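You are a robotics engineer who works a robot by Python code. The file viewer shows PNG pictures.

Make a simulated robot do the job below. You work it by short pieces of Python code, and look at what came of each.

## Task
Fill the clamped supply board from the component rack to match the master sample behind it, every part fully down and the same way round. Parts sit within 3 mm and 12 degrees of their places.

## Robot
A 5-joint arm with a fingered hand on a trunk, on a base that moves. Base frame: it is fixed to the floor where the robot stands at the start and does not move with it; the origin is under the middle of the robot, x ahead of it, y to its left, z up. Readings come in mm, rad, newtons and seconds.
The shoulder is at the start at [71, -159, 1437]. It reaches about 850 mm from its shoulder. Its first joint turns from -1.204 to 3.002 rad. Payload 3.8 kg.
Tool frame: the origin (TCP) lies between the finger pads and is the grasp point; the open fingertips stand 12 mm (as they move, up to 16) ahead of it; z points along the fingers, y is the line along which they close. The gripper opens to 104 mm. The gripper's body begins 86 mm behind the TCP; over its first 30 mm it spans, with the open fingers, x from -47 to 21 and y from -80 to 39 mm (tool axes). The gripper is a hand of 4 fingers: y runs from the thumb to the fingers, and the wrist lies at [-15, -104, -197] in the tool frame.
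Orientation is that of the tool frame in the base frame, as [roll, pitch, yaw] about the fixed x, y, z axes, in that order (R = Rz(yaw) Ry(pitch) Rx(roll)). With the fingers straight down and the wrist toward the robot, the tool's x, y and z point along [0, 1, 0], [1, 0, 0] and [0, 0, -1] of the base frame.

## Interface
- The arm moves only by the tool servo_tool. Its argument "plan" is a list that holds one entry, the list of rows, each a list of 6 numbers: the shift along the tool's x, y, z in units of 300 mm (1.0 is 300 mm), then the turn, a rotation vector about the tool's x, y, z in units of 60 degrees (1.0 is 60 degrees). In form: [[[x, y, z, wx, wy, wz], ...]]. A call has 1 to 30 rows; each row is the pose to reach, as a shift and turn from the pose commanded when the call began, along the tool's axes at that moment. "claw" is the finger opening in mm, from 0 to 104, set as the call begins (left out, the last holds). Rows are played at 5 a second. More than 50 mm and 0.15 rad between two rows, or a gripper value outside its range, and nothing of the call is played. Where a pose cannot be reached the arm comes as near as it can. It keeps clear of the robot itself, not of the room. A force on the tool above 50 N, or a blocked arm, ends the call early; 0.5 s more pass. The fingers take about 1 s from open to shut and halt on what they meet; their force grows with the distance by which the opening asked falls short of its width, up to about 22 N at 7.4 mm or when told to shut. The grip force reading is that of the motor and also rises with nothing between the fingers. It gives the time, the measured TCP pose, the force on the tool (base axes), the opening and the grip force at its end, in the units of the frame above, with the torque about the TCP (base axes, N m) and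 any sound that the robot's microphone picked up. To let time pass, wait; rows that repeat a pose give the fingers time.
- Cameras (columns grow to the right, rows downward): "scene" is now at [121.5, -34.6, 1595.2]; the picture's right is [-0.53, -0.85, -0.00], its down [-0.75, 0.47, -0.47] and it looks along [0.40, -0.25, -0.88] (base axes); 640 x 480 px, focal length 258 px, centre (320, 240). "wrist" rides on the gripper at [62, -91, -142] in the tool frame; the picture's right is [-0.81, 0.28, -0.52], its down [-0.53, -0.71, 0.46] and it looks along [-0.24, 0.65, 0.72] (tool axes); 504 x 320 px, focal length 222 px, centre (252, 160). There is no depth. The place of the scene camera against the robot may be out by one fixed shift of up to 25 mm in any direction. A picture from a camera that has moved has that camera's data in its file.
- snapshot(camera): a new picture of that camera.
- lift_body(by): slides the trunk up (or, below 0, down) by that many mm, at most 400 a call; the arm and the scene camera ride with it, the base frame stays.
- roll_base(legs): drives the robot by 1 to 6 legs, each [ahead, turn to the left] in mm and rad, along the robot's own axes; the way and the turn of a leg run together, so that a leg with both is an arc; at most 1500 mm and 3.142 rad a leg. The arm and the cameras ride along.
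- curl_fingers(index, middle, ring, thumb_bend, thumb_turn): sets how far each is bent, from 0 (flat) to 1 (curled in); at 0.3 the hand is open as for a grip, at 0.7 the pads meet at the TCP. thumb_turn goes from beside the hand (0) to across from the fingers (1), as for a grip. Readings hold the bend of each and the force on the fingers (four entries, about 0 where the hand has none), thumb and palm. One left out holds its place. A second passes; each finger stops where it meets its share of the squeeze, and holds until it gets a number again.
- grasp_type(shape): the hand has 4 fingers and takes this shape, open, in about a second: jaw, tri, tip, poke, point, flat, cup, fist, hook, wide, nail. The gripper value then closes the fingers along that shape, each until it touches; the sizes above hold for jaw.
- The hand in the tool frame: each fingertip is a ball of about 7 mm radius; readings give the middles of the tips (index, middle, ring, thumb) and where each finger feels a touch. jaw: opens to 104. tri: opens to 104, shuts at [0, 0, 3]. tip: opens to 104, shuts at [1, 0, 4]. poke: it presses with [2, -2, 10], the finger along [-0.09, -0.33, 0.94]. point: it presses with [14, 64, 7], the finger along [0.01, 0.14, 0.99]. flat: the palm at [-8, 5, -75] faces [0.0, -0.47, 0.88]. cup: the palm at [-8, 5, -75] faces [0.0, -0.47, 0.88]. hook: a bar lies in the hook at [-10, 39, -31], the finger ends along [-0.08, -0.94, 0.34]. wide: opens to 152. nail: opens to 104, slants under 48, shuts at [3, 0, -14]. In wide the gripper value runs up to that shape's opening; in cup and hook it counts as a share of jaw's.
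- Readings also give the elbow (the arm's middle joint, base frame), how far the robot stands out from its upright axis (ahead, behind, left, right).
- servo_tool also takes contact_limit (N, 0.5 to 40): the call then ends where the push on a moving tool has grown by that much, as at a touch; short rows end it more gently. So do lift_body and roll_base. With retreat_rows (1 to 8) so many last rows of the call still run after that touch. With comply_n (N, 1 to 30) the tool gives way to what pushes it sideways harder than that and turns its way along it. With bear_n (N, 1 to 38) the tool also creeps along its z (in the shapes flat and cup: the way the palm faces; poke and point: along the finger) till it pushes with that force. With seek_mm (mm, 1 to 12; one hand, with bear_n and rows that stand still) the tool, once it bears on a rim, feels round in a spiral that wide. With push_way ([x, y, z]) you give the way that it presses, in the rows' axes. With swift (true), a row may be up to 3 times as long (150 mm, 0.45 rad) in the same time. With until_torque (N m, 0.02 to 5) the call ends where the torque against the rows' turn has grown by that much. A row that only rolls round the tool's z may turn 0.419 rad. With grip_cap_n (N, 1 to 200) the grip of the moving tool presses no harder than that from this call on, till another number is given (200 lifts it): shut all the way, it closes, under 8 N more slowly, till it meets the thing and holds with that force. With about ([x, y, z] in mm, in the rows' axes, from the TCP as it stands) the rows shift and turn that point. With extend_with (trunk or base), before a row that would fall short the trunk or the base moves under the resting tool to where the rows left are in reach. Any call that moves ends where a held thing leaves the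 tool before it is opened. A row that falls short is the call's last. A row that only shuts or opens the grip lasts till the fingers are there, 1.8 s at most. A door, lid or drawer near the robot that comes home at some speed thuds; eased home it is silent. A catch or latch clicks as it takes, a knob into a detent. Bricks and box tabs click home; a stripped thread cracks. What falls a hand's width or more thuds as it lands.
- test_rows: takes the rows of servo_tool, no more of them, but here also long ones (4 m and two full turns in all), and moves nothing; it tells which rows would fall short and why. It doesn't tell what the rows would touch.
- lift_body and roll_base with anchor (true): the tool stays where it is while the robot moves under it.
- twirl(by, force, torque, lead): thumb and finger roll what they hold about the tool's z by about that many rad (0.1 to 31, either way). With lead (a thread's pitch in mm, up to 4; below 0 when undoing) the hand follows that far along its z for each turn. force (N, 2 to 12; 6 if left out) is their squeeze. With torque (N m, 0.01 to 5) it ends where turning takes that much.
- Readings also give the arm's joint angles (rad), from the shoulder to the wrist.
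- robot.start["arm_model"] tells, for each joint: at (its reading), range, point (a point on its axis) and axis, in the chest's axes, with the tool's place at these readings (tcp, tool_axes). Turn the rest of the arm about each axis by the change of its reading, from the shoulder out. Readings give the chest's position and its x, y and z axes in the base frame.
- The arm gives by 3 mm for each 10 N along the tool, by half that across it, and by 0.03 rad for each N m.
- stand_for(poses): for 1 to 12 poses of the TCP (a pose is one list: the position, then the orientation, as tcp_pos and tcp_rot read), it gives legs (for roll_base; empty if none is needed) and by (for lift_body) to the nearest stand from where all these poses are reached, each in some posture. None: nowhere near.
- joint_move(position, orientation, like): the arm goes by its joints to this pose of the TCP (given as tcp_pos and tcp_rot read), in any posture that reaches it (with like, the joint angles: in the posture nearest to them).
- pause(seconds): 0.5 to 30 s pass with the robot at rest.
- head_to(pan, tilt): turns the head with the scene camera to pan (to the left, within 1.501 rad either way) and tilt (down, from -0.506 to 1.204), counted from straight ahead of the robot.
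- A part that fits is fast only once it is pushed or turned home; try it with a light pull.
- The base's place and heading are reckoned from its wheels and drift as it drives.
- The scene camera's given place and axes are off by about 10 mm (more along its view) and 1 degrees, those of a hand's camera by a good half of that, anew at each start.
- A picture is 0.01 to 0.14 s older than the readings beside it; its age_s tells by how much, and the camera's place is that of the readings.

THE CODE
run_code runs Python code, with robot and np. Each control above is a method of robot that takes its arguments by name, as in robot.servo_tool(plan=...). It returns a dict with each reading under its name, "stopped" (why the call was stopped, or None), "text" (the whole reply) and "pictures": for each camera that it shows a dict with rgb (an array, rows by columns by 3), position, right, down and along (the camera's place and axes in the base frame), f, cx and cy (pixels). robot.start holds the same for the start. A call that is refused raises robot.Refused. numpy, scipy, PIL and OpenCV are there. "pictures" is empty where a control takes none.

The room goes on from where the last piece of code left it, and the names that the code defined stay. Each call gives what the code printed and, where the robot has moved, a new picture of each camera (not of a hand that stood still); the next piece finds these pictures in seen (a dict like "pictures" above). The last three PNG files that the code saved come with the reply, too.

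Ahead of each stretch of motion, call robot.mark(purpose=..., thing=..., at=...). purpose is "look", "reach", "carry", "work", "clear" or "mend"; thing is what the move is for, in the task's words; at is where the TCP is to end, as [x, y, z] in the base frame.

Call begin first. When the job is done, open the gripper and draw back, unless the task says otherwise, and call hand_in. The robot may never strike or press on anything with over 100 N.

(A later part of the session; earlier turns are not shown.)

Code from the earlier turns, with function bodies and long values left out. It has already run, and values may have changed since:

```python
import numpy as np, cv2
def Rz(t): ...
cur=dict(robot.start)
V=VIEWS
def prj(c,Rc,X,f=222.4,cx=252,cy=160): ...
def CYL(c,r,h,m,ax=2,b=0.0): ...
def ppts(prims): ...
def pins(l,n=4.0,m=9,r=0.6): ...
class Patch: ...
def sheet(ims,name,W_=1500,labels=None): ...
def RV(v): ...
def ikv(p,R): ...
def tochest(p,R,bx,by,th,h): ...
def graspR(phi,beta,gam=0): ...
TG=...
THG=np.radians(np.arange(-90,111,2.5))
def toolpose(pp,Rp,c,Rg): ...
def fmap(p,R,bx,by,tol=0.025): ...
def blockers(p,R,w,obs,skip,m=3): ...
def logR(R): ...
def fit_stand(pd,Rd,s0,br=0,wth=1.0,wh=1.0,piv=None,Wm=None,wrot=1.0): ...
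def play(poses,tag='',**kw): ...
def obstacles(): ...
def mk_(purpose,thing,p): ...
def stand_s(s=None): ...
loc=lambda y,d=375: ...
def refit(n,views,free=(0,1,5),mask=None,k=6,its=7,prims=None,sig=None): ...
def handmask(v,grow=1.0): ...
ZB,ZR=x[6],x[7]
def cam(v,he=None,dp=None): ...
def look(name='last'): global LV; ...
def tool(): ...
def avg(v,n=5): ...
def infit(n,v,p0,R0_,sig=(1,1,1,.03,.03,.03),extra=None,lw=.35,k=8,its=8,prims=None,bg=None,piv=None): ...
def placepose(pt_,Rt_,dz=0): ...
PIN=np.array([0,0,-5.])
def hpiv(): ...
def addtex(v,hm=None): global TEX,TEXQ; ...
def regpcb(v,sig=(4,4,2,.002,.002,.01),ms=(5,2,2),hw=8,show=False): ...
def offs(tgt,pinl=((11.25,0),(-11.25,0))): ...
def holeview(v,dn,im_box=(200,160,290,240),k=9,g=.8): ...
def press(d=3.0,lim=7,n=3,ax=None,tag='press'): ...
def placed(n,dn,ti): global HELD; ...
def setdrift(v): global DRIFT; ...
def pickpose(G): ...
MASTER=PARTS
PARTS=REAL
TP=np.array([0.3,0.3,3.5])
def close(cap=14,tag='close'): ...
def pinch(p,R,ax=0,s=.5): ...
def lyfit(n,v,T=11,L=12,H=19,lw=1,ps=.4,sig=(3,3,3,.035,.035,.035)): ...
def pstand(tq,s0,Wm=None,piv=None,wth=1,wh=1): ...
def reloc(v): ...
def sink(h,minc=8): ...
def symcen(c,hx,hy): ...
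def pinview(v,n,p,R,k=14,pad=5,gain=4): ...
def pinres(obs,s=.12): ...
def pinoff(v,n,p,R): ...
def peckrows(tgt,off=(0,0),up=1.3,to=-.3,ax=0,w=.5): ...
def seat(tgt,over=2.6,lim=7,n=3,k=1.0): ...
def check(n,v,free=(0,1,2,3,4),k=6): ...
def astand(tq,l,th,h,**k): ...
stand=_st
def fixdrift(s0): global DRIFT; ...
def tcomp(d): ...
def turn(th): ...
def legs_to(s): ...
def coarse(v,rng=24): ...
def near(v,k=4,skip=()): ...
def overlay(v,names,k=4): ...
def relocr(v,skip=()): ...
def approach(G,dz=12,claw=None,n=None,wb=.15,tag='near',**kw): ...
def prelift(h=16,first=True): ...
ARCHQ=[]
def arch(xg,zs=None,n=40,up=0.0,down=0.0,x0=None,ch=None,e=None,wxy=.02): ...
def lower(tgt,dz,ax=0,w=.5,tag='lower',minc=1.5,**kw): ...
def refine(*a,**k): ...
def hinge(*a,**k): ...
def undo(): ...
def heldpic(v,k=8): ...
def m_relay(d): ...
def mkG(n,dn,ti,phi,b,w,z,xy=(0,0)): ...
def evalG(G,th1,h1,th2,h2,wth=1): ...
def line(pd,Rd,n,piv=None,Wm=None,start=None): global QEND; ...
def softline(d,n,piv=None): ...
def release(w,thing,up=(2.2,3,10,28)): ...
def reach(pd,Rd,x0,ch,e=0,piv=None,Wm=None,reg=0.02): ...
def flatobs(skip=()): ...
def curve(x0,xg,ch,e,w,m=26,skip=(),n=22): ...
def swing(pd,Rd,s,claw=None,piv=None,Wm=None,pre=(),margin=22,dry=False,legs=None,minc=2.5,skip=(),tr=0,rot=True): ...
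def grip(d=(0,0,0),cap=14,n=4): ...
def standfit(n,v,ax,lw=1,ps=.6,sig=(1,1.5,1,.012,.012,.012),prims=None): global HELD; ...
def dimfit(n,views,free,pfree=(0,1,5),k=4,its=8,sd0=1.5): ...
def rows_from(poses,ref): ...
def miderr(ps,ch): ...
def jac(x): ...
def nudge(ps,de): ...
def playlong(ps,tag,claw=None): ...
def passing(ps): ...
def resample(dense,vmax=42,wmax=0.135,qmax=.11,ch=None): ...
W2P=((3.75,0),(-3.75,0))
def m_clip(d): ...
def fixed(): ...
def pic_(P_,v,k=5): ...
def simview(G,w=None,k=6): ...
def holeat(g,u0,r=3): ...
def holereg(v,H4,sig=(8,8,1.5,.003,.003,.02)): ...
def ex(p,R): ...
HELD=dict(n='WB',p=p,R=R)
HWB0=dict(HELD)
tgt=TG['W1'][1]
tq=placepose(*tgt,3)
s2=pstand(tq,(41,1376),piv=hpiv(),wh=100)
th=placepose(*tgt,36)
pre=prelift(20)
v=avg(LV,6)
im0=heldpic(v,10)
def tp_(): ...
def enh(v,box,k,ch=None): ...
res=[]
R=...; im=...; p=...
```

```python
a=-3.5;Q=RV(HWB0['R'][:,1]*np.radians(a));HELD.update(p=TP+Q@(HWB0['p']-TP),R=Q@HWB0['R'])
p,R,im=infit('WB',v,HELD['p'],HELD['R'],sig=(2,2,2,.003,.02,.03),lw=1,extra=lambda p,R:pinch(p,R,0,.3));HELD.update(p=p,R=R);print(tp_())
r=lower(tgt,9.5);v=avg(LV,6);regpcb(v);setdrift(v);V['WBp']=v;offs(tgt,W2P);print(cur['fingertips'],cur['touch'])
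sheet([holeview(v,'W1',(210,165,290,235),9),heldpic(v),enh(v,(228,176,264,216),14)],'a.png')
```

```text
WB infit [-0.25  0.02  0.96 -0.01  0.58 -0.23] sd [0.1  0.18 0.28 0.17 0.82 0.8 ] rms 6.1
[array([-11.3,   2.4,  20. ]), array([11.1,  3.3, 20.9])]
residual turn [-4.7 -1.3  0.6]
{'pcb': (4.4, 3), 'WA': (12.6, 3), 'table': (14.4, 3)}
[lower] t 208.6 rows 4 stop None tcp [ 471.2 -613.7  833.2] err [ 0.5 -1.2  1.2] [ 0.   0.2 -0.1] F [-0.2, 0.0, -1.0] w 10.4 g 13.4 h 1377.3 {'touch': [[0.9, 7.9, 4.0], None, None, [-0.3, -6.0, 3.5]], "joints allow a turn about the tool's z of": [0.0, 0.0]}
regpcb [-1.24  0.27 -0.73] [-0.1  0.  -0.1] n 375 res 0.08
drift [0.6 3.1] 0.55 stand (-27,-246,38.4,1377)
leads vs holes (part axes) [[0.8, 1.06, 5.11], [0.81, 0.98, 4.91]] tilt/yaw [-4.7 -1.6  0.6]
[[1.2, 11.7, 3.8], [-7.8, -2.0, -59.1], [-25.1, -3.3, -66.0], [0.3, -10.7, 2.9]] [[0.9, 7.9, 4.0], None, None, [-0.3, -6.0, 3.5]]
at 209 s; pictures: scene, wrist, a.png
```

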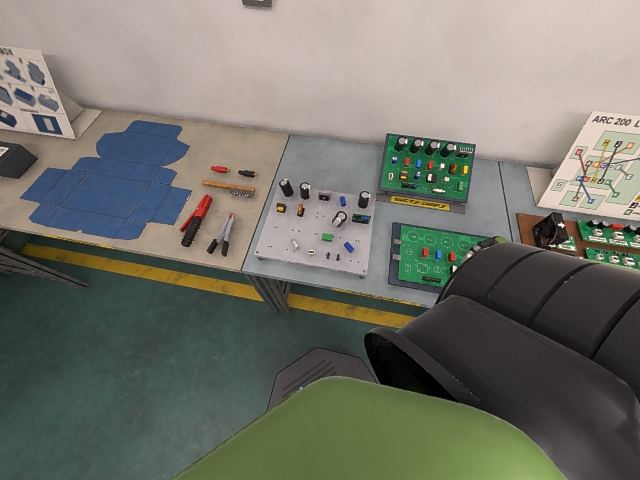

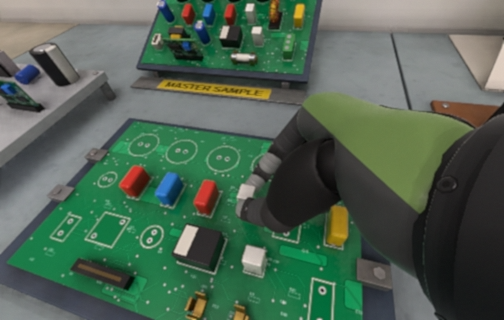

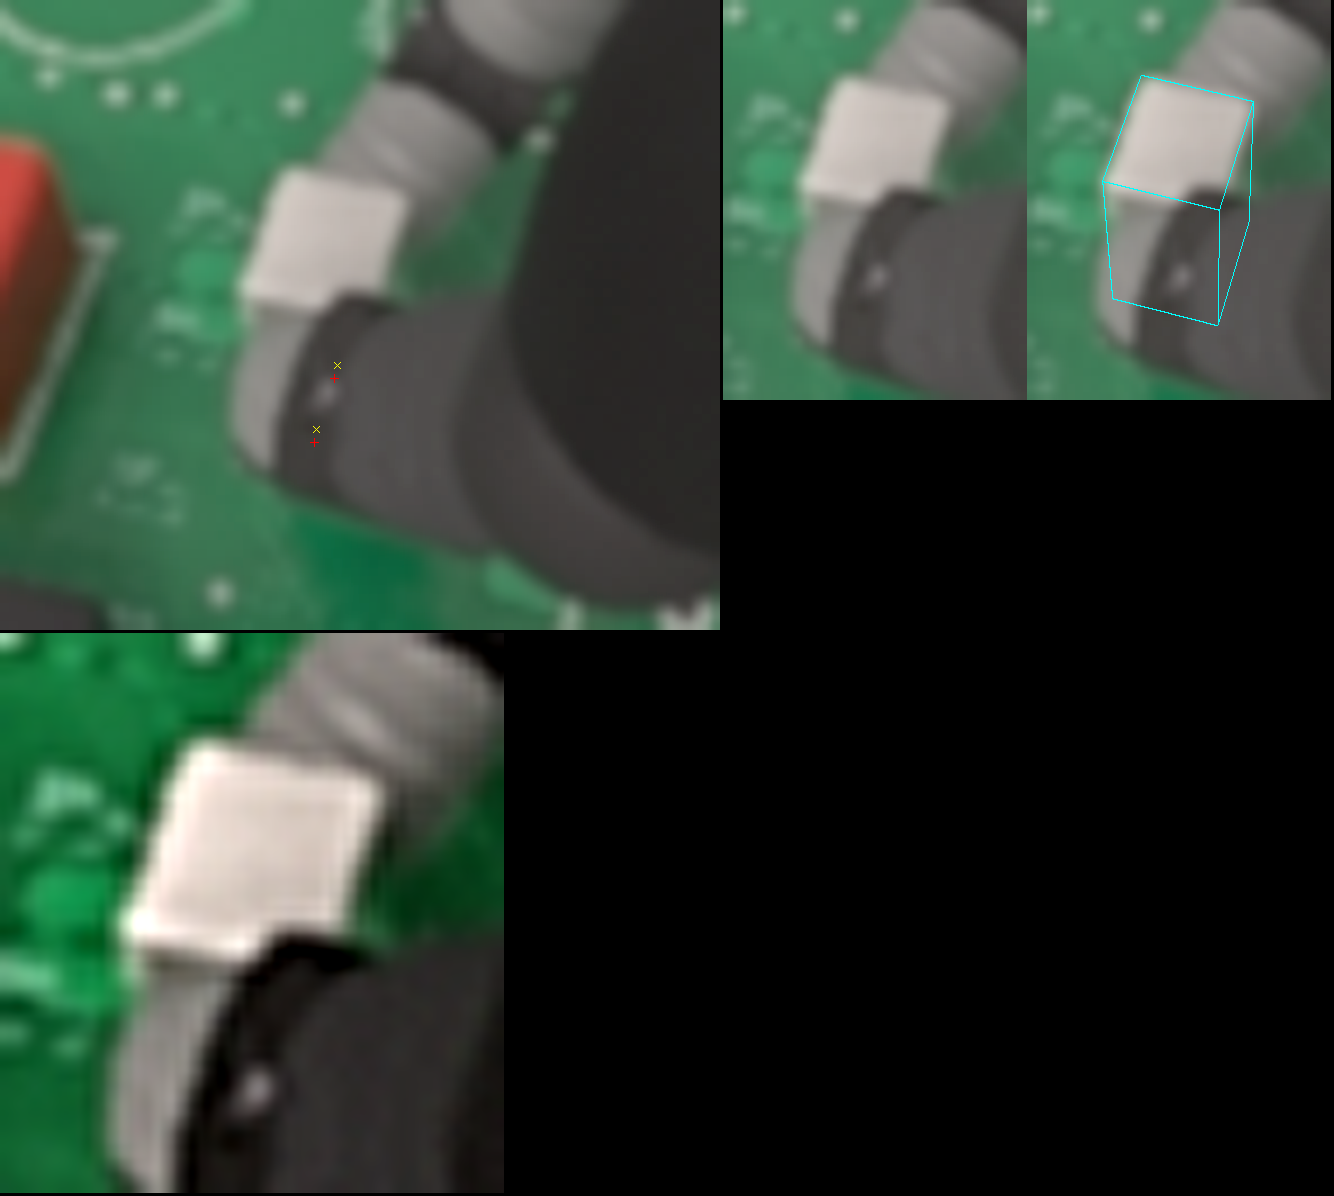

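```python
ps=peckrows(tgt,up=1.8,ax=0,w=.8)
print([np.degrees(tgt[1].T@logR(R@HELD['R']@tgt[1].T)).round(1).tolist() for p,R in ps]);pstand(placepose(*tgt,3),(38.4,1377),piv=hpiv(),wth=300)
```

```text
residual turn [-1.6 -1.4  0.6]
[[-2.5, -2.1, 0.9], [-2.4, -2.0, 0.9], [-2.1, -1.8, 0.8], [-1.9, -1.6, 0.7], [-1.6, -1.4, 0.6]]
stand (-27,-246,38.4,1391) [-0.69  0.9   0.79  0.65  1.82] [0. 0. 0.]
at 209 s; pictures: none, as the robot has not moved
```

```python
r=play(ps,'peck',contact_limit=2);v=avg(LV,4);regpcb(v);offs(tgt,W2P);print(cur['finger forces'],cur['ft_torque'])
sheet([holeview(v,'W1',(210,165,290,235),9),heldpic(v)],'a.png')
```

```text
[peck] t 210.1 rows 5 stop None tcp [ 468.7 -611.9  823.7] err [-2.3 -1.   1.2] [ 0.  -0.3  0.1] F [0.2, 0.6, 0.2] w 10.5 g 13.7 h 1377.3 {'touch': [[0.3, 8.6, 3.9], None, None, [1.2, -5.2, 3.9]], "joints allow a turn about the tool's z of": [0.0, 0.0]}
regpcb [ 2.57  0.38 -0.98] [ 0.3  0.  -0.7] n 441 res 0.08
leads vs holes (part axes) [[-0.54, 0.63, -5.07], [-0.54, 0.55, -5.21]] tilt/yaw [-1.6 -1.1  0.6]
[13.1, 0.0, 0.0, 0.0, 12.8, 0.0] [0.01, -0.01, 0.01]
at 210 s; pictures: scene, wrist, a.png
```

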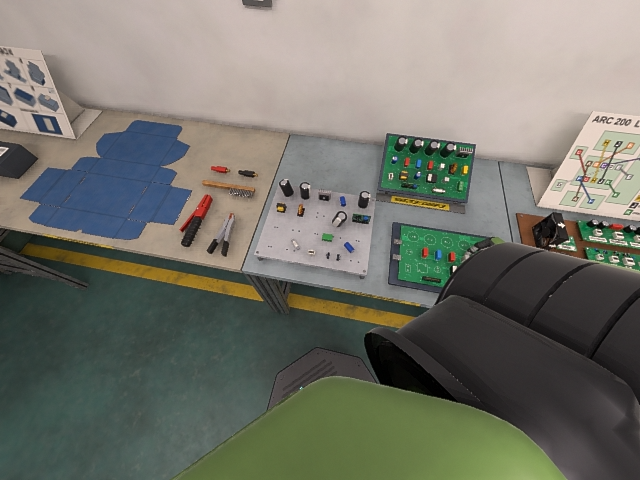

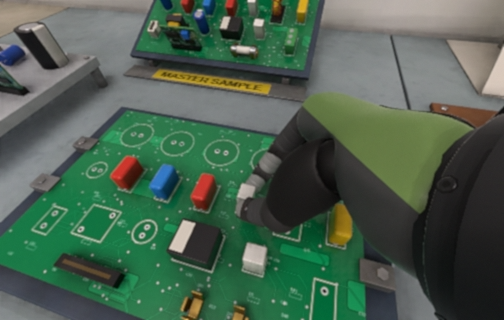

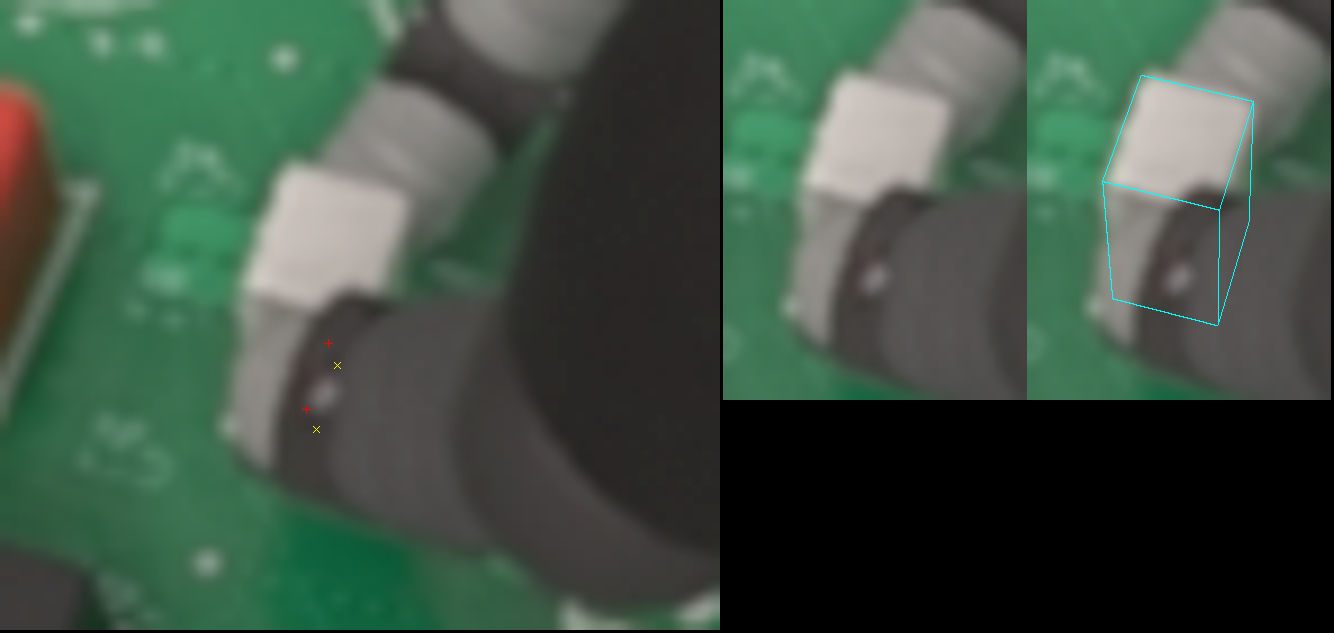

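```python
mk_('work','white capacitor',tool()[0]-[0,0,2]);r=press(3.6,6);v=avg(LV,3);regpcb(v);offs(tgt,W2P);im=heldpic(v)
assert r['stopped']
placed('WB','W1',1);release(18,'white capacitor',up=(1.5,2.5,11,30));v=avg(LV,4);regpcb(v);setdrift(v);V['WBc']=v
sheet([im]+check('WB',v,k=8,free=(0,1,2,5))+overlay(v,['WB','WA'],8),'a.png');addtex(v)
```

```text
[press] t 211.3 rows 3 stop stopped in row 3: the force on the tool changed by as much as was asked; the commanded pose now lies on the row's line, as far along as the tool got tcp [ 469.3 -610.5  822. ] err [-1.9  0.7  2.8] [ 0.4 -0.   0.2] F [-0.9, 0.6, 3.0] w 10.6 g 13.9 h 1377.3 {'touch': [[1.8, 7.1, 4.4], None, None, [1.2, -7.3, 3.6]], "joints allow a turn about the tool's z of": [0.0, 0.0], 'stopped in row 3': "the force on the tool changed by as much as was asked; the commanded pose now lies on the row's line, as far along as the tool got"}
regpcb [ 2.24 -0.23 -0.31] [-0.1 -1.8 -0.1] n 453 res 0.07
leads vs holes (part axes) [[-1.14, -0.06, -6.0], [-1.13, -0.16, -6.1]] tilt/yaw [-1.2 -0.8  0.7]
[release] t 213.3 rows 4 stop None tcp [ 469.1 -611.5  849.7] err [-2.8 -0.4 -1.7] [-0.2  0.3 -0.1] F [0.1, 0.2, -0.2] w 18.3 g 0.0 h 1377.9 {"joints allow a turn about the tool's z of": [0.0, 0.0]}
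regpcb [ 3.   -0.44  0.01] [ 0.2 -0.9 -2.8] n 299 res 0.08
drift [4.1 2.9] 0.43 stand (-25,-246,38.3,1378)
WB refit [-0.2  -0.09 -2.03 -0.73] sd [0.29 0.31 0.51 2.03] rms 7.8
at 213 s; pictures: scene, wrist, a.png
```

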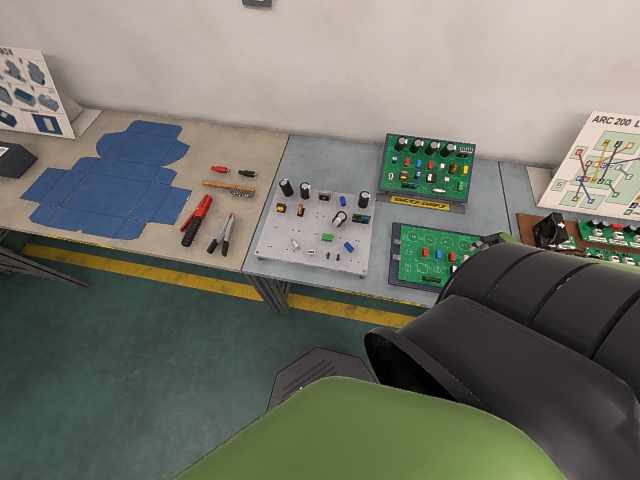

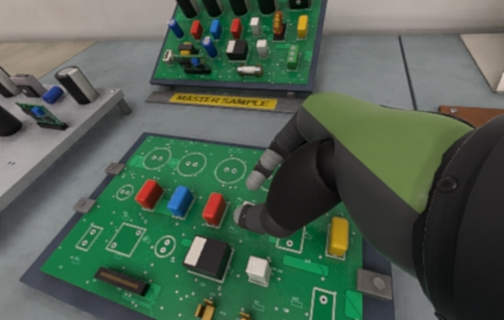

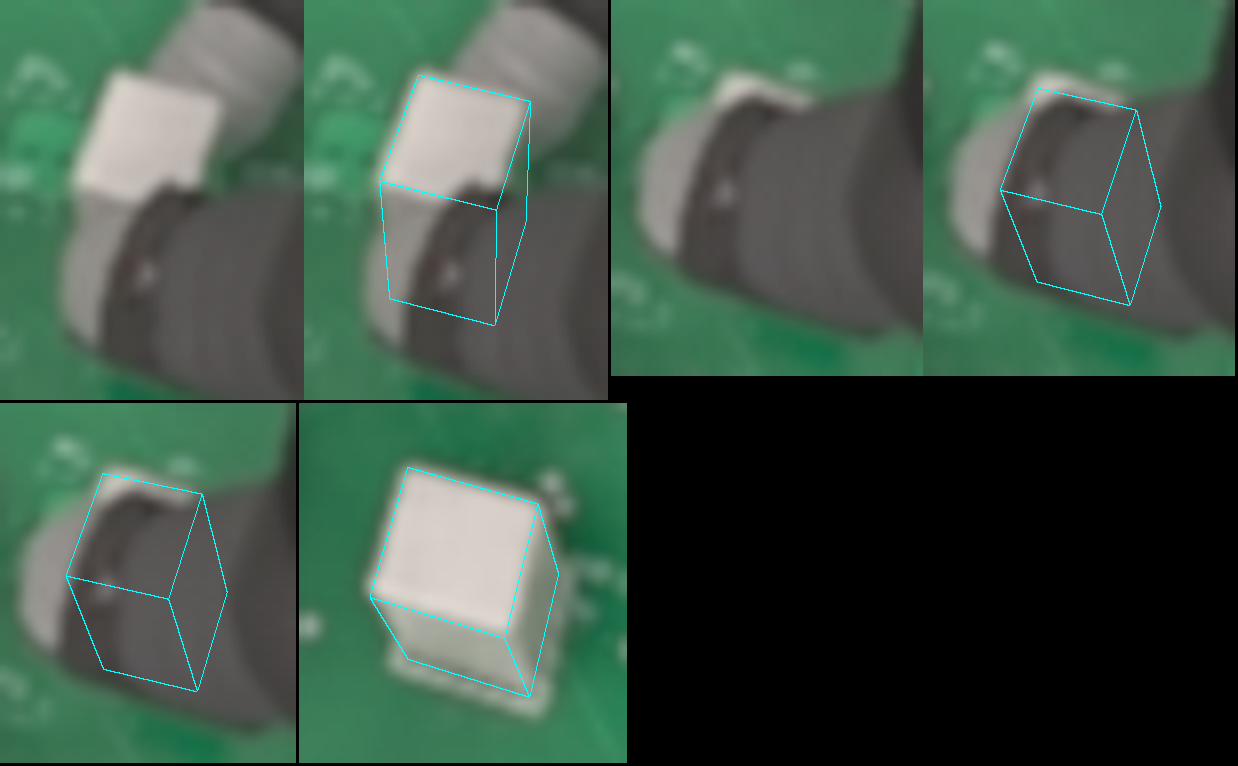

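```python
def roll_of(R):
    up=R.T@[0,0,1];return np.degrees(np.arctan2(up[0],up[1]))
print(roll_of(PARTS['E1']['R']))
vs=['r1','FYh','FYd','WBh','WBd0','WBs','WBd']
p,R,ims=refit('E1',[V[k] for k in vs],free=(0,1,2,3,4,5),sig=[3,3,.6,.2,.2,.2],k=6);print(p,roll_of(R),R[:,2]);sheet(ims,'a.png')
print(MASTER['EB'],MASTER['EA'])
```

```text
59.515042370369
E1 refit [ 0.    0.1   0.55  4.23  4.41 -0.87] sd [0.03 0.04 0.06 0.41 0.37 0.12] rms 6.9
[ 476.1  -245.06  834.76] 53.426615353414775 [-0.75 -0.66  0.01]
{'mk': <function m_ecap at 0x7efe429c6480>, 'd': array([ 8. , 31. ,  5.4,  7. ,  7.5]), 'p': array([ 435.15, -526.42,  800.01]), 'R': array([[ 0.09, -1.  ,  0.  ],
       [ 1.  ,  0.09,  0.  ],
       [ 0.  ,  0.  ,  1.  ]])} {'mk': <function m_ecap at 0x7efe429c6480>, 'd': array([ 8. , 31. ,  5.4,  7. ,  7.5]), 'p': array([ 486.45, -445.47,  800.01]), 'R': array([[-1.  , -0.09,  0.  ],
       [ 0.09, -1.  ,  0.  ],
       [ 0.  ,  0.  ,  1.  ]])}
at 213 s; pictures: a.png
```

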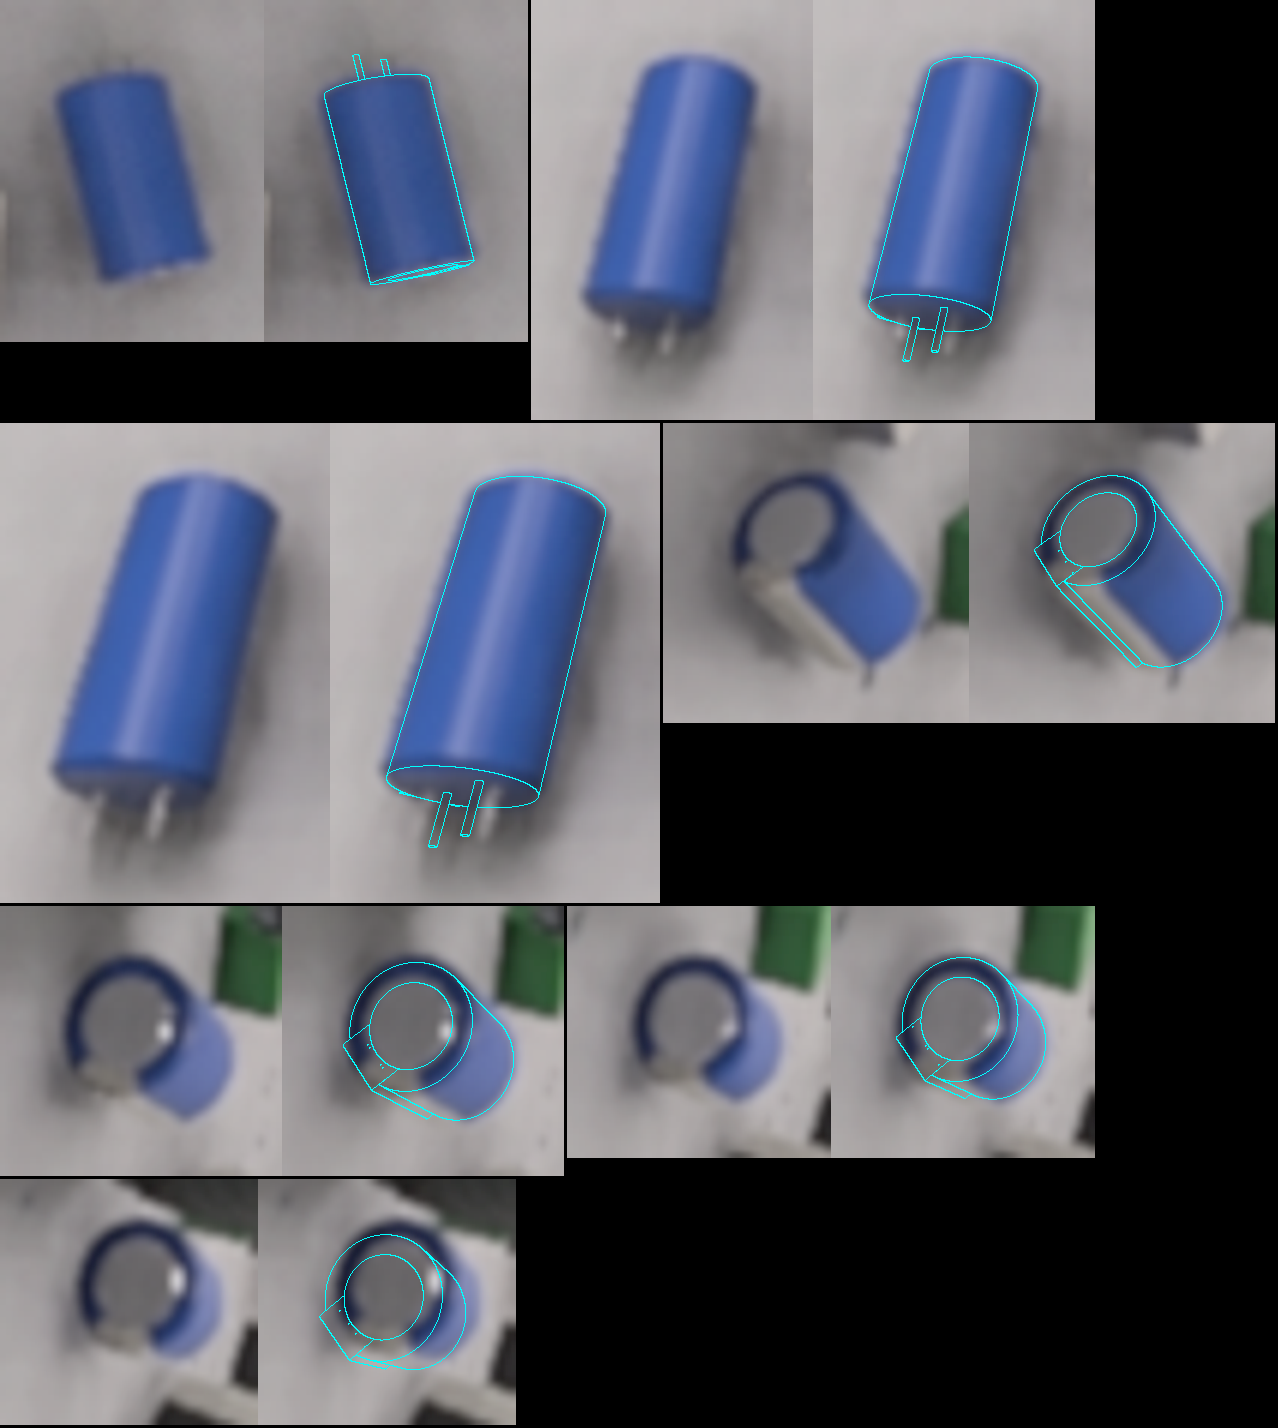

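```python
def m_ecap2(d):
    r,h,ri,sw=d[:4]
    def m(X,n):
        s=(np.abs(X[:,0])<sw/2)&(X[:,1]<0);top=n[:,2]>.5;disc=top&(np.hypot(X[:,0],X[:,1])<ri)
        return np.where(disc,1,np.where(s&(n[:,2]>-.5),2,0))
    return [CYL((0,0,h/2),r,h,m)]+pins([(0,d[4]/2),(0,-d[4]/2)])
P_=PARTS['E1'];P_['mk']=m_ecap2;P_['p']=np.array([476.1,-245.1,834.5]);R00=R.copy();a_=R[:,2]*[1,1,0];a_/=np.linalg.norm(a_)
def lieR(a_,roll):return np.stack([np.cross([0,0,1],a_),[0,0,1],a_],1)@Rz(np.radians(roll))
vs=['r1','FYh','FYd','WBh','WBd0','WBs']
for r0 in (75,95):
    P_['R']=lieR(a_,r0);p,R,ims=refit('E1',[V[k] for k in vs],free=(0,1,2,3,4,5),sig=[3,3,.6,.2,.2,.2],k=6);print(r0,roll_of(P_['R']),p,roll_of(R),R[:,2])
P_.update(p=p,R=R);ims=dimfit('E1',vs,[0,1,2,3,4],pfree=(0,1,2,3,4,5),k=7,sd0=.7);print(P_['p'],roll_of(P_['R']));sheet(ims,'a.png')
```

```text
E1 refit [  0.04  -0.01   0.13 -10.9   -9.02   0.04] sd [0.03 0.05 0.06 0.45 0.41 0.11] rms 6.5
75 75.0 [ 476.14 -245.11  834.6 ] 89.13916021851692 [-0.75 -0.66  0.01]
E1 refit [ 0.08 -0.06  0.15  1.71  1.87 -0.13] sd [0.03 0.05 0.06 0.45 0.41 0.11] rms 6.5
95 95.0 [ 476.19 -245.17  834.63] 92.48395232048958 [-0.75 -0.66  0.  ]
E1 pose [-0.17 -0.09 -0.06  0.   -0.    0.  ] d [ 8.3 30.7  6.1  7.5  7.4] rms 6.3
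[ 476.01 -245.26  834.57] 92.36743044442895
at 213 s; pictures: a.png
```

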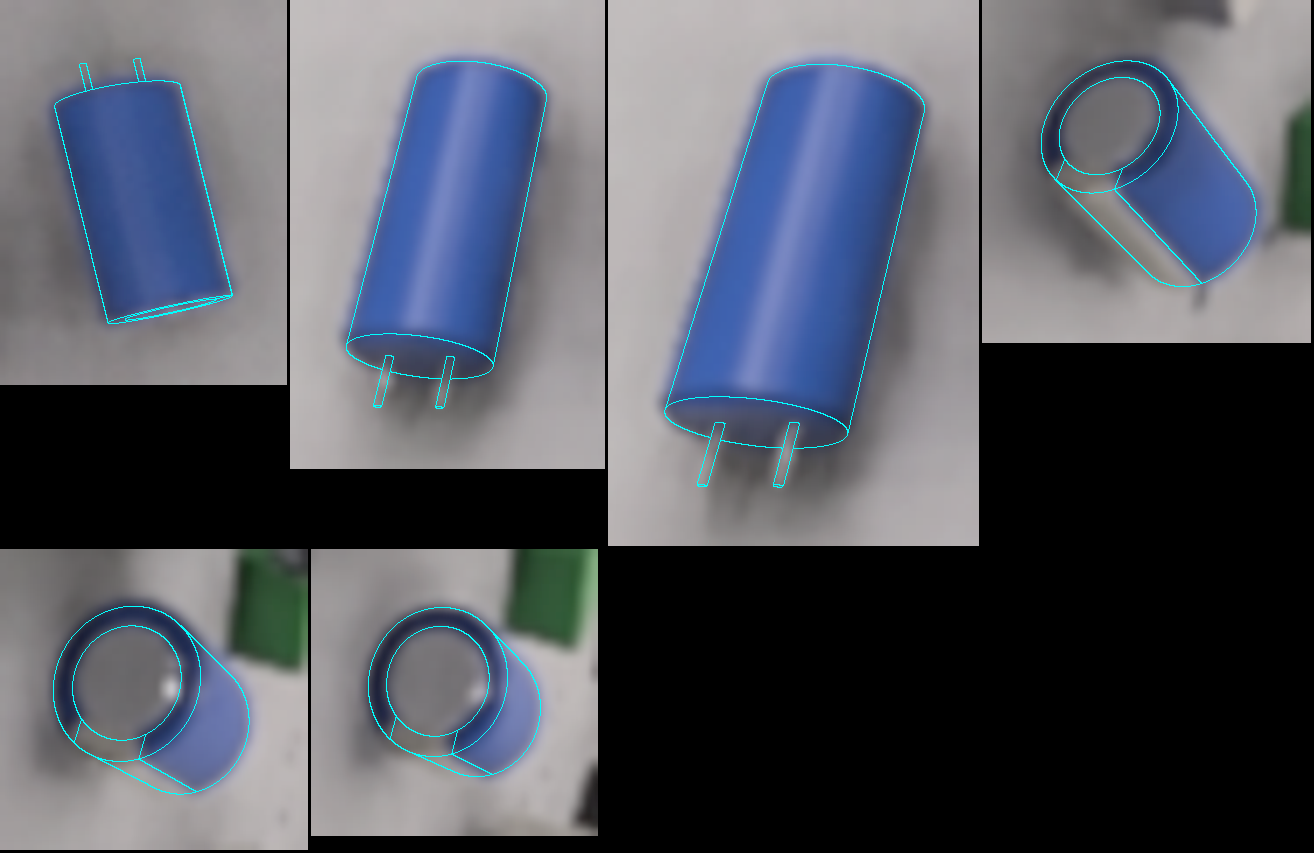

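```python
DS2=np.array([8.25,30.8,6.0,7.5,7.5]);P_['d']=DS2.copy();P_['p'][2]=ZR+8.3;P_['R']=lieR(a_,91)
def viewsof(n,dmax=330,skip=('last',)):
    P_=PARTS[n];X=P_['p']+P_['R']@ppts(P_['mk'](P_['d'])).mean(0);o=[]
    for k,v_ in V.items():
        if v_['rgb'].shape[0]!=320 or k in skip:continue
        c,Rc=cam(v_);d=(X-c)@Rc
        if d[2]<30 or np.linalg.norm(d)>dmax:continue
        u=prj(c,Rc,X)
        if 12<u[0]<492 and 12<u[1]<308 and not handmask(v_,2)[int(u[1]),int(u[0])]:o.append((round(np.linalg.norm(d)),k))
    return sorted(o)
print(viewsof('E2'))
P2=PARTS['E2'];P2['mk']=m_ecap2;P2['d']=DS2.copy();a2=P2['R'][:,2]*[1,1,0];a2/=np.linalg.norm(a2);print(roll_of(P2['R']),a2);P2['p'][2]=ZR+8.3;P2['R']=lieR(a2,90)
ims=[]
for _,k in viewsof('E2')[:8]:
    pr=P2['mk'](P2['d']);ims.append(Patch(V[k],ppts(pr)@P2['R'].T+P2['p'],pad=8).pic(pr,P2['p'],P2['R'],k=7,both=True))
sheet(ims,'a.png',labels=[k for _,k in viewsof('E2')[:8]])
```

```text
[(213, 'RLg'), (214, 'RLd'), (251, 'r2'), (255, 'FBd'), (256, 'FBd2'), (257, 'FBg'), (262, 'RLl'), (277, 'FBh'), (277, 'RLh'), (291, 'r3'), (325, 'r1')]
69.82114860252247 [ 0.97  0.22 -0.  ]
at 213 s; pictures: a.png
```

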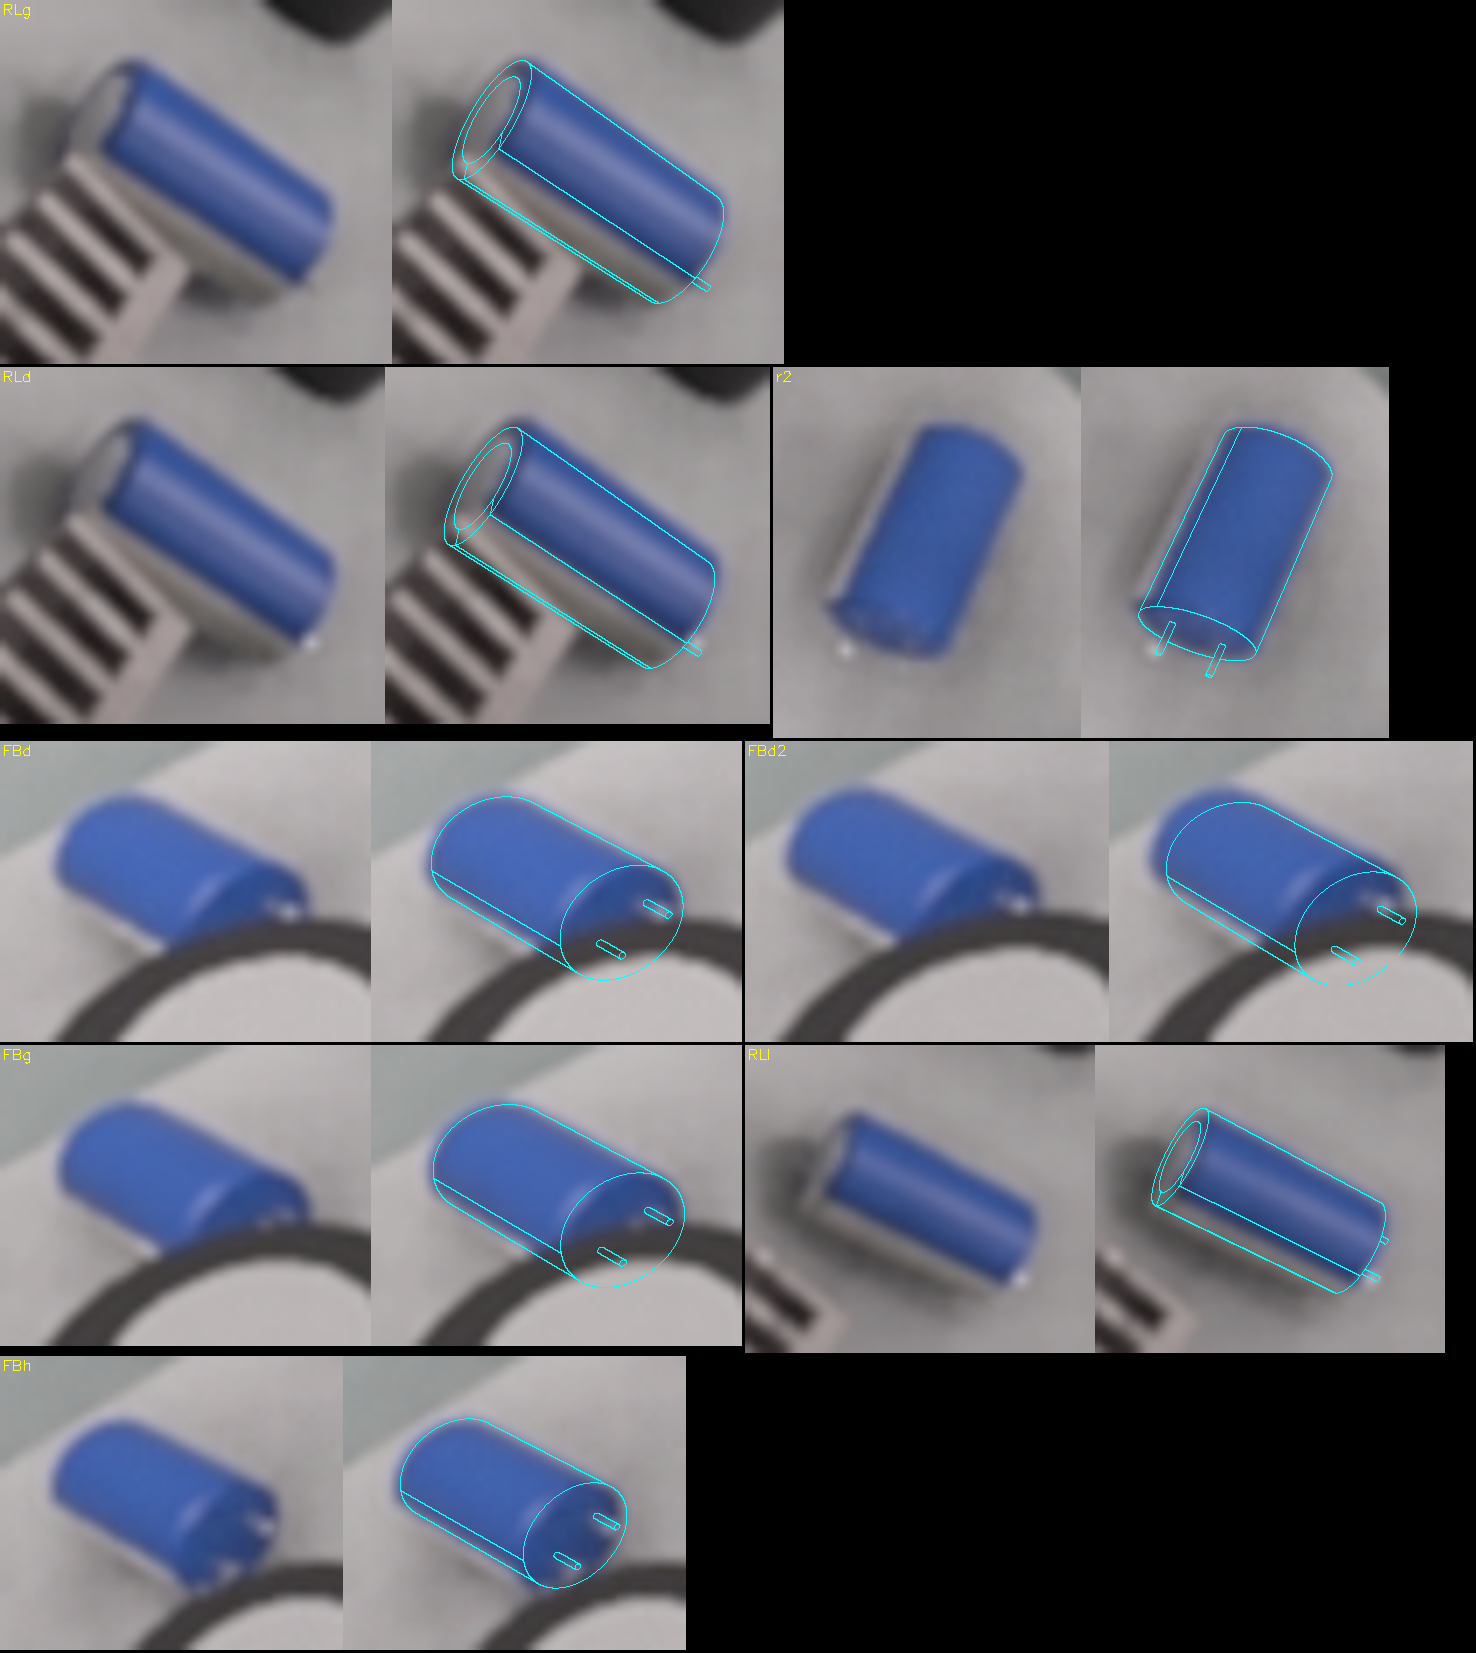

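```python
p,R,ims=refit('E2',[V[k] for k in('RLg','RLd','r2','FBh','RLl','RLh','r3','r1')],free=(0,1,5));P2.update(p=p,R=R)
def opt2(n,dn,cs,locs):
    P_=PARTS[n]
    for c,phi,b in cs:
        Rg=graspR(phi,b);tp=toolpose(P_['p'],P_['R'],np.array(c,float),Rg)
        for ti,(pt,Rt) in enumerate(TG[dn]):
            tq=toolpose(pt,Rt,np.array(c,float),Rg);s=''
            for l in locs:
                F1,F2=fmap(*tp,*l)[0][0],fmap(*tq,*l)[0][0];f=lambda F:(lambda t:f'{t.min():.0f}..{t.max():.0f}' if len(t) else '-')(np.degrees(THG)[F.any(1)])
                s+=f' | {f(F1)} > {f(F2)}'
            print(n,dn,ti,round(phi),b,s)
LOCS=[loc(y) for y in(50,-100)]+[stand()[:2]]+[loc(y) for y in(-400,-550,-700)];print(np.round(LOCS))
for n in('E1','E2'):
    for dn in('EB','EA'):opt2(n,dn,[((1,0,23),90,-35),((1,0,23),90,-45),((1,0,23),90,-55),((1,0,23),-90,35),((1,0,23),-90,45),((1,0,23),-90,55)],LOCS)
```

```text
E2 refit [-0.    0.21  0.48] sd [0.04 0.04 0.12] rms 6.0
[[   3.   50.]
 [ -10. -100.]
 [ -25. -246.]
 [ -36. -400.]
 [ -49. -550.]
 [ -63. -700.]]
E1 EB 0 90 -35  | 32..60 > - | 40..70 > - | 40..80 > 25..25 | 55..80 > - | 70..90 > - | 85..100 > -
E1 EB 0 90 -45  | 65..65 > - | 50..72 > 25..25 | 53..82 > 32..32 | 58..85 > - | 78..95 > - | 90..108 > -
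E1 EB 0 90 -55  | - > - | 75..80 > 32..32 | 60..90 > - | 72..92 > - | 80..102 > - | 100..110 > -
E1 EB 0 -90 35  | -2..7 > -32..12 | -2..0 > -7..20 | - > 28..42 | - > 63..108 | - > 78..95 | - > 90..98
E1 EB 0 -90 45  | 2..5 > -22..7 | -10..-7 > 0..15 | - > 48..48 | - > 70..102 | 105..110 > 85..98 | - > 95..102
E1 EB 0 -90 55  | 0..7 > -12..2 | - > 15..15 | - > 50..53 | 95..95 > 80..102 | - > 92..102 | 100..105 > 100..108
E1 EA 0 90 -35  | 32..60 > -10..20 | 40..70 > 15..90 | 40..80 > 68..88 | 55..80 > 82..85 | 70..90 > - | 85..100 > -
E1 EA 0 90 -45  | 65..65 > -12..7 | 50..72 > 18..30 | 53..82 > 58..100 | 58..85 > 78..100 | 78..95 > 90..100 | 90..108 > 98..105
E1 EA 0 90 -55  | - > -10..0 | 75..80 > - | 60..90 > - | 72..92 > 88..108 | 80..102 > 98..110 | 100..110 > 105..110
E1 EA 0 -90 35  | -2..7 > 22..32 | -2..0 > 32..50 | - > 28..53 | - > 40..55 | - > 58..63 | - > 60..75
E1 EA 0 -90 45  | 2..5 > 25..35 | -10..-7 > 15..42 | - > 22..45 | - > 35..48 | 105..110 > 48..53 | - > 38..72
E1 EA 0 -90 55  | 0..7 > 22..28 | - > 15..40 | - > 15..40 | 95..95 > 32..40 | - > 40..45 | 100..105 > -
E2 EB 0 90 -35  | - > - | - > - | - > 25..25 | - > - | - > - | - > -
E2 EB 0 90 -45  | 53..53 > - | - > 25..25 | - > 32..32 | - > - | - > - | - > -
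E2 EB 0 90 -55  | 45..45 > - | 55..55 > 32..32 | - > - | - > - | - > - | - > -
E2 EB 0 -90 35  | - > -32..12 | - > -7..20 | - > 28..42 | - > 63..108 | - > 78..95 | - > 90..98
E2 EB 0 -90 45  | - > -22..7 | - > 0..15 | - > 48..48 | - > 70..102 | - > 85..98 | - > 95..102
E2 EB 0 -90 55  | - > -12..2 | - > 15..15 | - > 50..53 | - > 80..102 | - > 92..102 | - > 100..108
E2 EA 0 90 -35  | - > -10..20 | - > 15..90 | - > 68..88 | - > 82..85 | - > - | - > -
E2 EA 0 90 -45  | 53..53 > -12..7 | - > 18..30 | - > 58..100 | - > 78..100 | - > 90..100 | - > 98..105
E2 EA 0 90 -55  | 45..45 > -10..0 | 55..55 > - | - > - | - > 88..108 | - > 98..110 | - > 105..110
E2 EA 0 -90 35  | - > 22..32 | - > 32..50 | - > 28..53 | - > 40..55 | - > 58..63 | - > 60..75
E2 EA 0 -90 45  | - > 25..35 | - > 15..42 | - > 22..45 | - > 35..48 | - > 48..53 | - > 38..72
E2 EA 0 -90 55  | - > 22..28 | - > 15..40 | - > 15..40 | - > 32..40 | - > 40..45 | - > -
at 213 s; pictures: none, as the robot has not moved
```

```python
for b in(-38,-42,-46):
    G=mkG('E1','EA',0,90,b,16.5,24,xy=(1.2,0));evalG(G,65,1370,70,1370)
print('EB')
for b in(-38,-45):G=mkG('E1','EB',0,90,b,16.5,24,xy=(1.2,0));evalG(G,55,1370,30,1370)
o=obstacles()
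for dn in('EB','EA'):
  for b in(35,45):
    tq=toolpose(*TG[dn][0],np.array([1.2,0,24]),graspR(-90,b));print(dn,b,blockers(*tq,24,o,(),8),tq[1][:,2].round(2));astand(tq,stand()[:2],40,1380)
```

```text
b -38 {'rack': 2} {}
stand (-25,-246,63.0,1397) [-0.89  0.8   1.36  0.67 -0.59] [0. 0. 0.] elbow [ 301. -517. 1225.]
stand (-25,-246,69.4,1381) [-0.92  0.71  1.69 -1.45 -2.76] [-0. -0.  0.] elbow [ 300. -493. 1201.]
b -42 {'rack': 2} {}
stand (-25,-246,63.3,1394) [-0.92  0.85  1.41  0.61 -0.52] [0. 0. 0.] elbow [ 314. -517. 1235.]
stand (-25,-246,71.0,1349) [-1.02  0.76  1.79 -1.52 -2.62] [ 0.  0. -0.] elbow [ 316. -494. 1195.]
b -46 {'rack': 2} {}
stand (-25,-246,63.6,1390) [-0.96  0.9   1.45  0.56 -0.44] [0. 0. 0.] elbow [ 328. -516. 1245.]
stand (-25,-246,63.9,1290) [-1.05  0.91  2.01 -1.7  -2.59] [-0.  0. -0.] elbow [ 326. -524. 1161.]
EB
b -38 {'rack': 2} {'FB': 4}
stand (-25,-246,56.0,1357) [-0.92  0.95  1.56  0.54 -0.54] [-0. -0. -0.] elbow [ 305. -552. 1212.]
stand (-25,-246,26.6,1404) [ 0.43  0.39  0.59 -1.89 -2.69] [-0.  0.  0.] elbow [ 313. -411. 1132.]
b -45 {'rack': 2} {'FB': 3}
stand (-25,-246,56.2,1353) [-0.97  1.04  1.63  0.46 -0.4 ] [-0. -0. -0.] elbow [ 330. -547. 1231.]
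stand (-25,-246,31.7,1400) [ 0.4   0.43  0.54 -1.89 -2.6 ] [ 0. -0. -0.] elbow [ 324. -396. 1128.]
EB 35 {'FB': 6} [-0.05 -0.57 -0.82]
stand (-25,-246,43.7,1284) [-1.05  1.21  2.12 -1.48  1.61] [ 0.  0. -0.] elbow [ 299. -611. 1199.]
EB 45 {'FB': 5} [-0.06 -0.7  -0.71]
stand (-25,-246,46.4,1262) [-1.    1.16  2.14 -1.69  1.47] [ 0.  0. -0.] elbow [ 303. -598. 1163.]
EA 35 {} [ 0.57 -0.05 -0.82]
stand (-25,-246,39.7,1383) [-0.8   0.93  1.49  0.21 -0.03] [-0.  0.  0.] elbow [ 214. -620. 1219.]
EA 45 {'RA': 8} [ 0.7  -0.06 -0.71]
stand (-25,-246,37.1,1402) [-0.67  0.76  1.4   0.27 -0.32] [-0.  0.  0.] elbow [ 170. -604. 1192.]
at 213 s; pictures: none, as the robot has not moved
```

```python
def easy(tq,l=None,tol=.02):
    """best-margin stand for a pose"""
    l=stand()[:2] if l is None else l
    TH_,H_g=np.meshgrid(np.radians(np.arange(-20,125,1.)),np.arange(1150,1480,6.),indexing='ij');p,R=tochest(tq[0],tq[1],l[0],l[1],TH_,H_g);Q,E=ikv(p,R);Q,E=Q[0],E[0]
    m=np.minimum((Q-[-1.15,-.05,.3,-1.96,-2.95]).min(-1),([2.8,1.36,2.4,1.96,2.95]-Q).min(-1));m=np.where((np.abs(E)<tol)&~((Q[...,0]<-.24)&(Q[...,1]<.4)),m,-9);m=np.nan_to_num(m,nan=-9)
    k=np.unravel_index(m.argmax(),m.shape);return m[k],np.degrees(TH_[k]),H_g[k],Q[k]
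for phi in(-120,-105,-90,-75,-60,60,75,90,105,120):
    s=''
    for b in((10,20,30,40,50) if phi<0 else(-10,-20,-30,-40,-50)):
        m,th_,h,q=easy(toolpose(*TG['EB'][0],np.array([1.2,0,24]),graspR(phi,b)));s+=f' | b{b} '+(f'{m:.2f} {th_:.0f},{h:.0f}' if m>0 else '-')
    print(phi,s)
```

```text
-120  | b10 0.58 32,1372 | b20 0.57 39,1390 | b30 0.58 51,1444 | b40 0.64 60,1474 | b50 0.60 66,1474
-105  | b10 0.51 27,1354 | b20 0.45 34,1336 | b30 0.43 40,1324 | b40 0.36 50,1342 | b50 0.45 80,1474
-90  | b10 0.68 21,1396 | b20 0.34 30,1306 | b30 0.24 33,1270 | b40 0.21 39,1252 | b50 0.16 47,1246
-75  | b10 0.67 27,1462 | b20 0.58 15,1366 | b30 0.14 18,1228 | b40 - | b50 -
-60  | b10 0.53 36,1474 | b20 0.67 23,1432 | b30 0.53 11,1348 | b40 0.05 5,1168 | b50 -
60  | b-10 - | b-20 - | b-30 - | b-40 - | b-50 -
75  | b-10 0.05 -6,1342 | b-20 0.07 3,1360 | b-30 0.06 12,1366 | b-40 0.03 20,1360 | b-50 -
90  | b-10 - | b-20 0.01 13,1414 | b-30 0.15 21,1414 | b-40 0.13 29,1408 | b-50 0.12 36,1396
105  | b-10 - | b-20 - | b-30 0.05 31,1468 | b-40 0.21 37,1450 | b-50 0.22 43,1432
120  | b-10 0.07 18,1420 | b-20 - | b-30 - | b-40 0.17 44,1468 | b-50 0.35 52,1462
at 213 s; pictures: none, as the robot has not moved
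```

```python
for b in(-30,-34,-38):
  G=mkG('E1','EA',0,90,b,16.5,24,xy=(1.2,0));tp=pickpose(G);tq=toolpose(*TG['EA'][0],G['c'],G['Rg']);print(b,blockers(*tp,26,obstacles(),('E1',),12),blockers(*tq,26,obstacles(),('E1',),12))
  for th_ in(58,61,64,67):
    a=fit_stand(*tp,np.r_[stand()[:2],np.radians(th_),1380],wth=300);c=fit_stand(tq[0]+[0,0,3],tq[1],np.r_[stand()[:2],np.radians(th_),1380],wth=300);print('  ',th_,stand_s(a[0]),a[1].round(2),stand_s(c[0]),c[1].round(2),c[2].round(1))
```

```text
-30 {'rack': 2, 'cradle': 10} {'RA': 11}
   58 (-25,-246,58.0,1370) [-0.85  0.81  1.41  0.7  -0.7 ] (-25,-246,58.8,1342) [-0.89  0.83  1.88 -1.54 -2.88] [ 1.8 -7.   1.7]
   61 (-25,-246,61.0,1388) [-0.83  0.75  1.3   0.77 -0.72] (-25,-246,61.6,1364) [-0.88  0.78  1.79 -1.49 -2.88] [ 1.4 -6.   1.4]
   64 (-25,-246,64.0,1406) [-0.8   0.69  1.19  0.84 -0.74] (-25,-246,64.5,1386) [-0.86  0.73  1.7  -1.43 -2.88] [ 1.1 -5.1  1.1]
   67 (-25,-246,67.0,1423) [-0.77  0.64  1.06  0.91 -0.76] (-25,-246,67.3,1409) [-0.84  0.68  1.59 -1.37 -2.88] [ 0.9 -4.2  0.8]
-34 {'rack': 2, 'cradle': 10} {'RA': 11}
   58 (-25,-246,58.0,1368) [-0.88  0.85  1.46  0.64 -0.63] (-25,-246,58.5,1333) [-0.88  0.83  1.9  -1.59 -2.88] [ 1.  -3.8  0.9]
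   61 (-25,-246,61.0,1385) [-0.87  0.79  1.37  0.7  -0.65] (-25,-246,61.3,1356) [-0.87  0.78  1.81 -1.54 -2.88] [ 0.6 -2.7  0.6]
   64 (-25,-246,64.0,1403) [-0.84  0.74  1.26  0.76 -0.67] (-25,-246,64.2,1380) [-0.85  0.73  1.72 -1.48 -2.88] [ 0.4 -1.6  0.3]
   67 (-25,-246,67.0,1420) [-0.81  0.68  1.15  0.83 -0.69] (-25,-246,67.1,1403) [-0.83  0.68  1.61 -1.41 -2.88] [ 0.1 -0.7  0.1]
-38 {'rack': 2, 'cradle': 10} {'RA': 11}
   58 (-25,-246,58.0,1365) [-0.91  0.9   1.51  0.58 -0.56] (-25,-246,58.1,1324) [-0.87  0.84  1.93 -1.65 -2.88] [ 0.1 -0.5  0.1]
   61 (-25,-246,61.0,1382) [-0.9   0.84  1.42  0.63 -0.58] (-25,-246,61.0,1342) [-0.88  0.8   1.86 -1.59 -2.86] [ 0.  0. -0.]
   64 (-25,-246,64.0,1399) [-0.88  0.79  1.33  0.69 -0.6 ] (-25,-246,64.0,1357) [-0.9   0.77  1.8  -1.54 -2.82] [ 0.  0. -0.]
   67 (-25,-246,67.0,1416) [-0.86  0.73  1.22  0.75 -0.62] (-25,-246,67.0,1370) [-0.91  0.74  1.74 -1.49 -2.79] [ 0.  0. -0.]
at 213 s; pictures: none, as the robot has not moved
```

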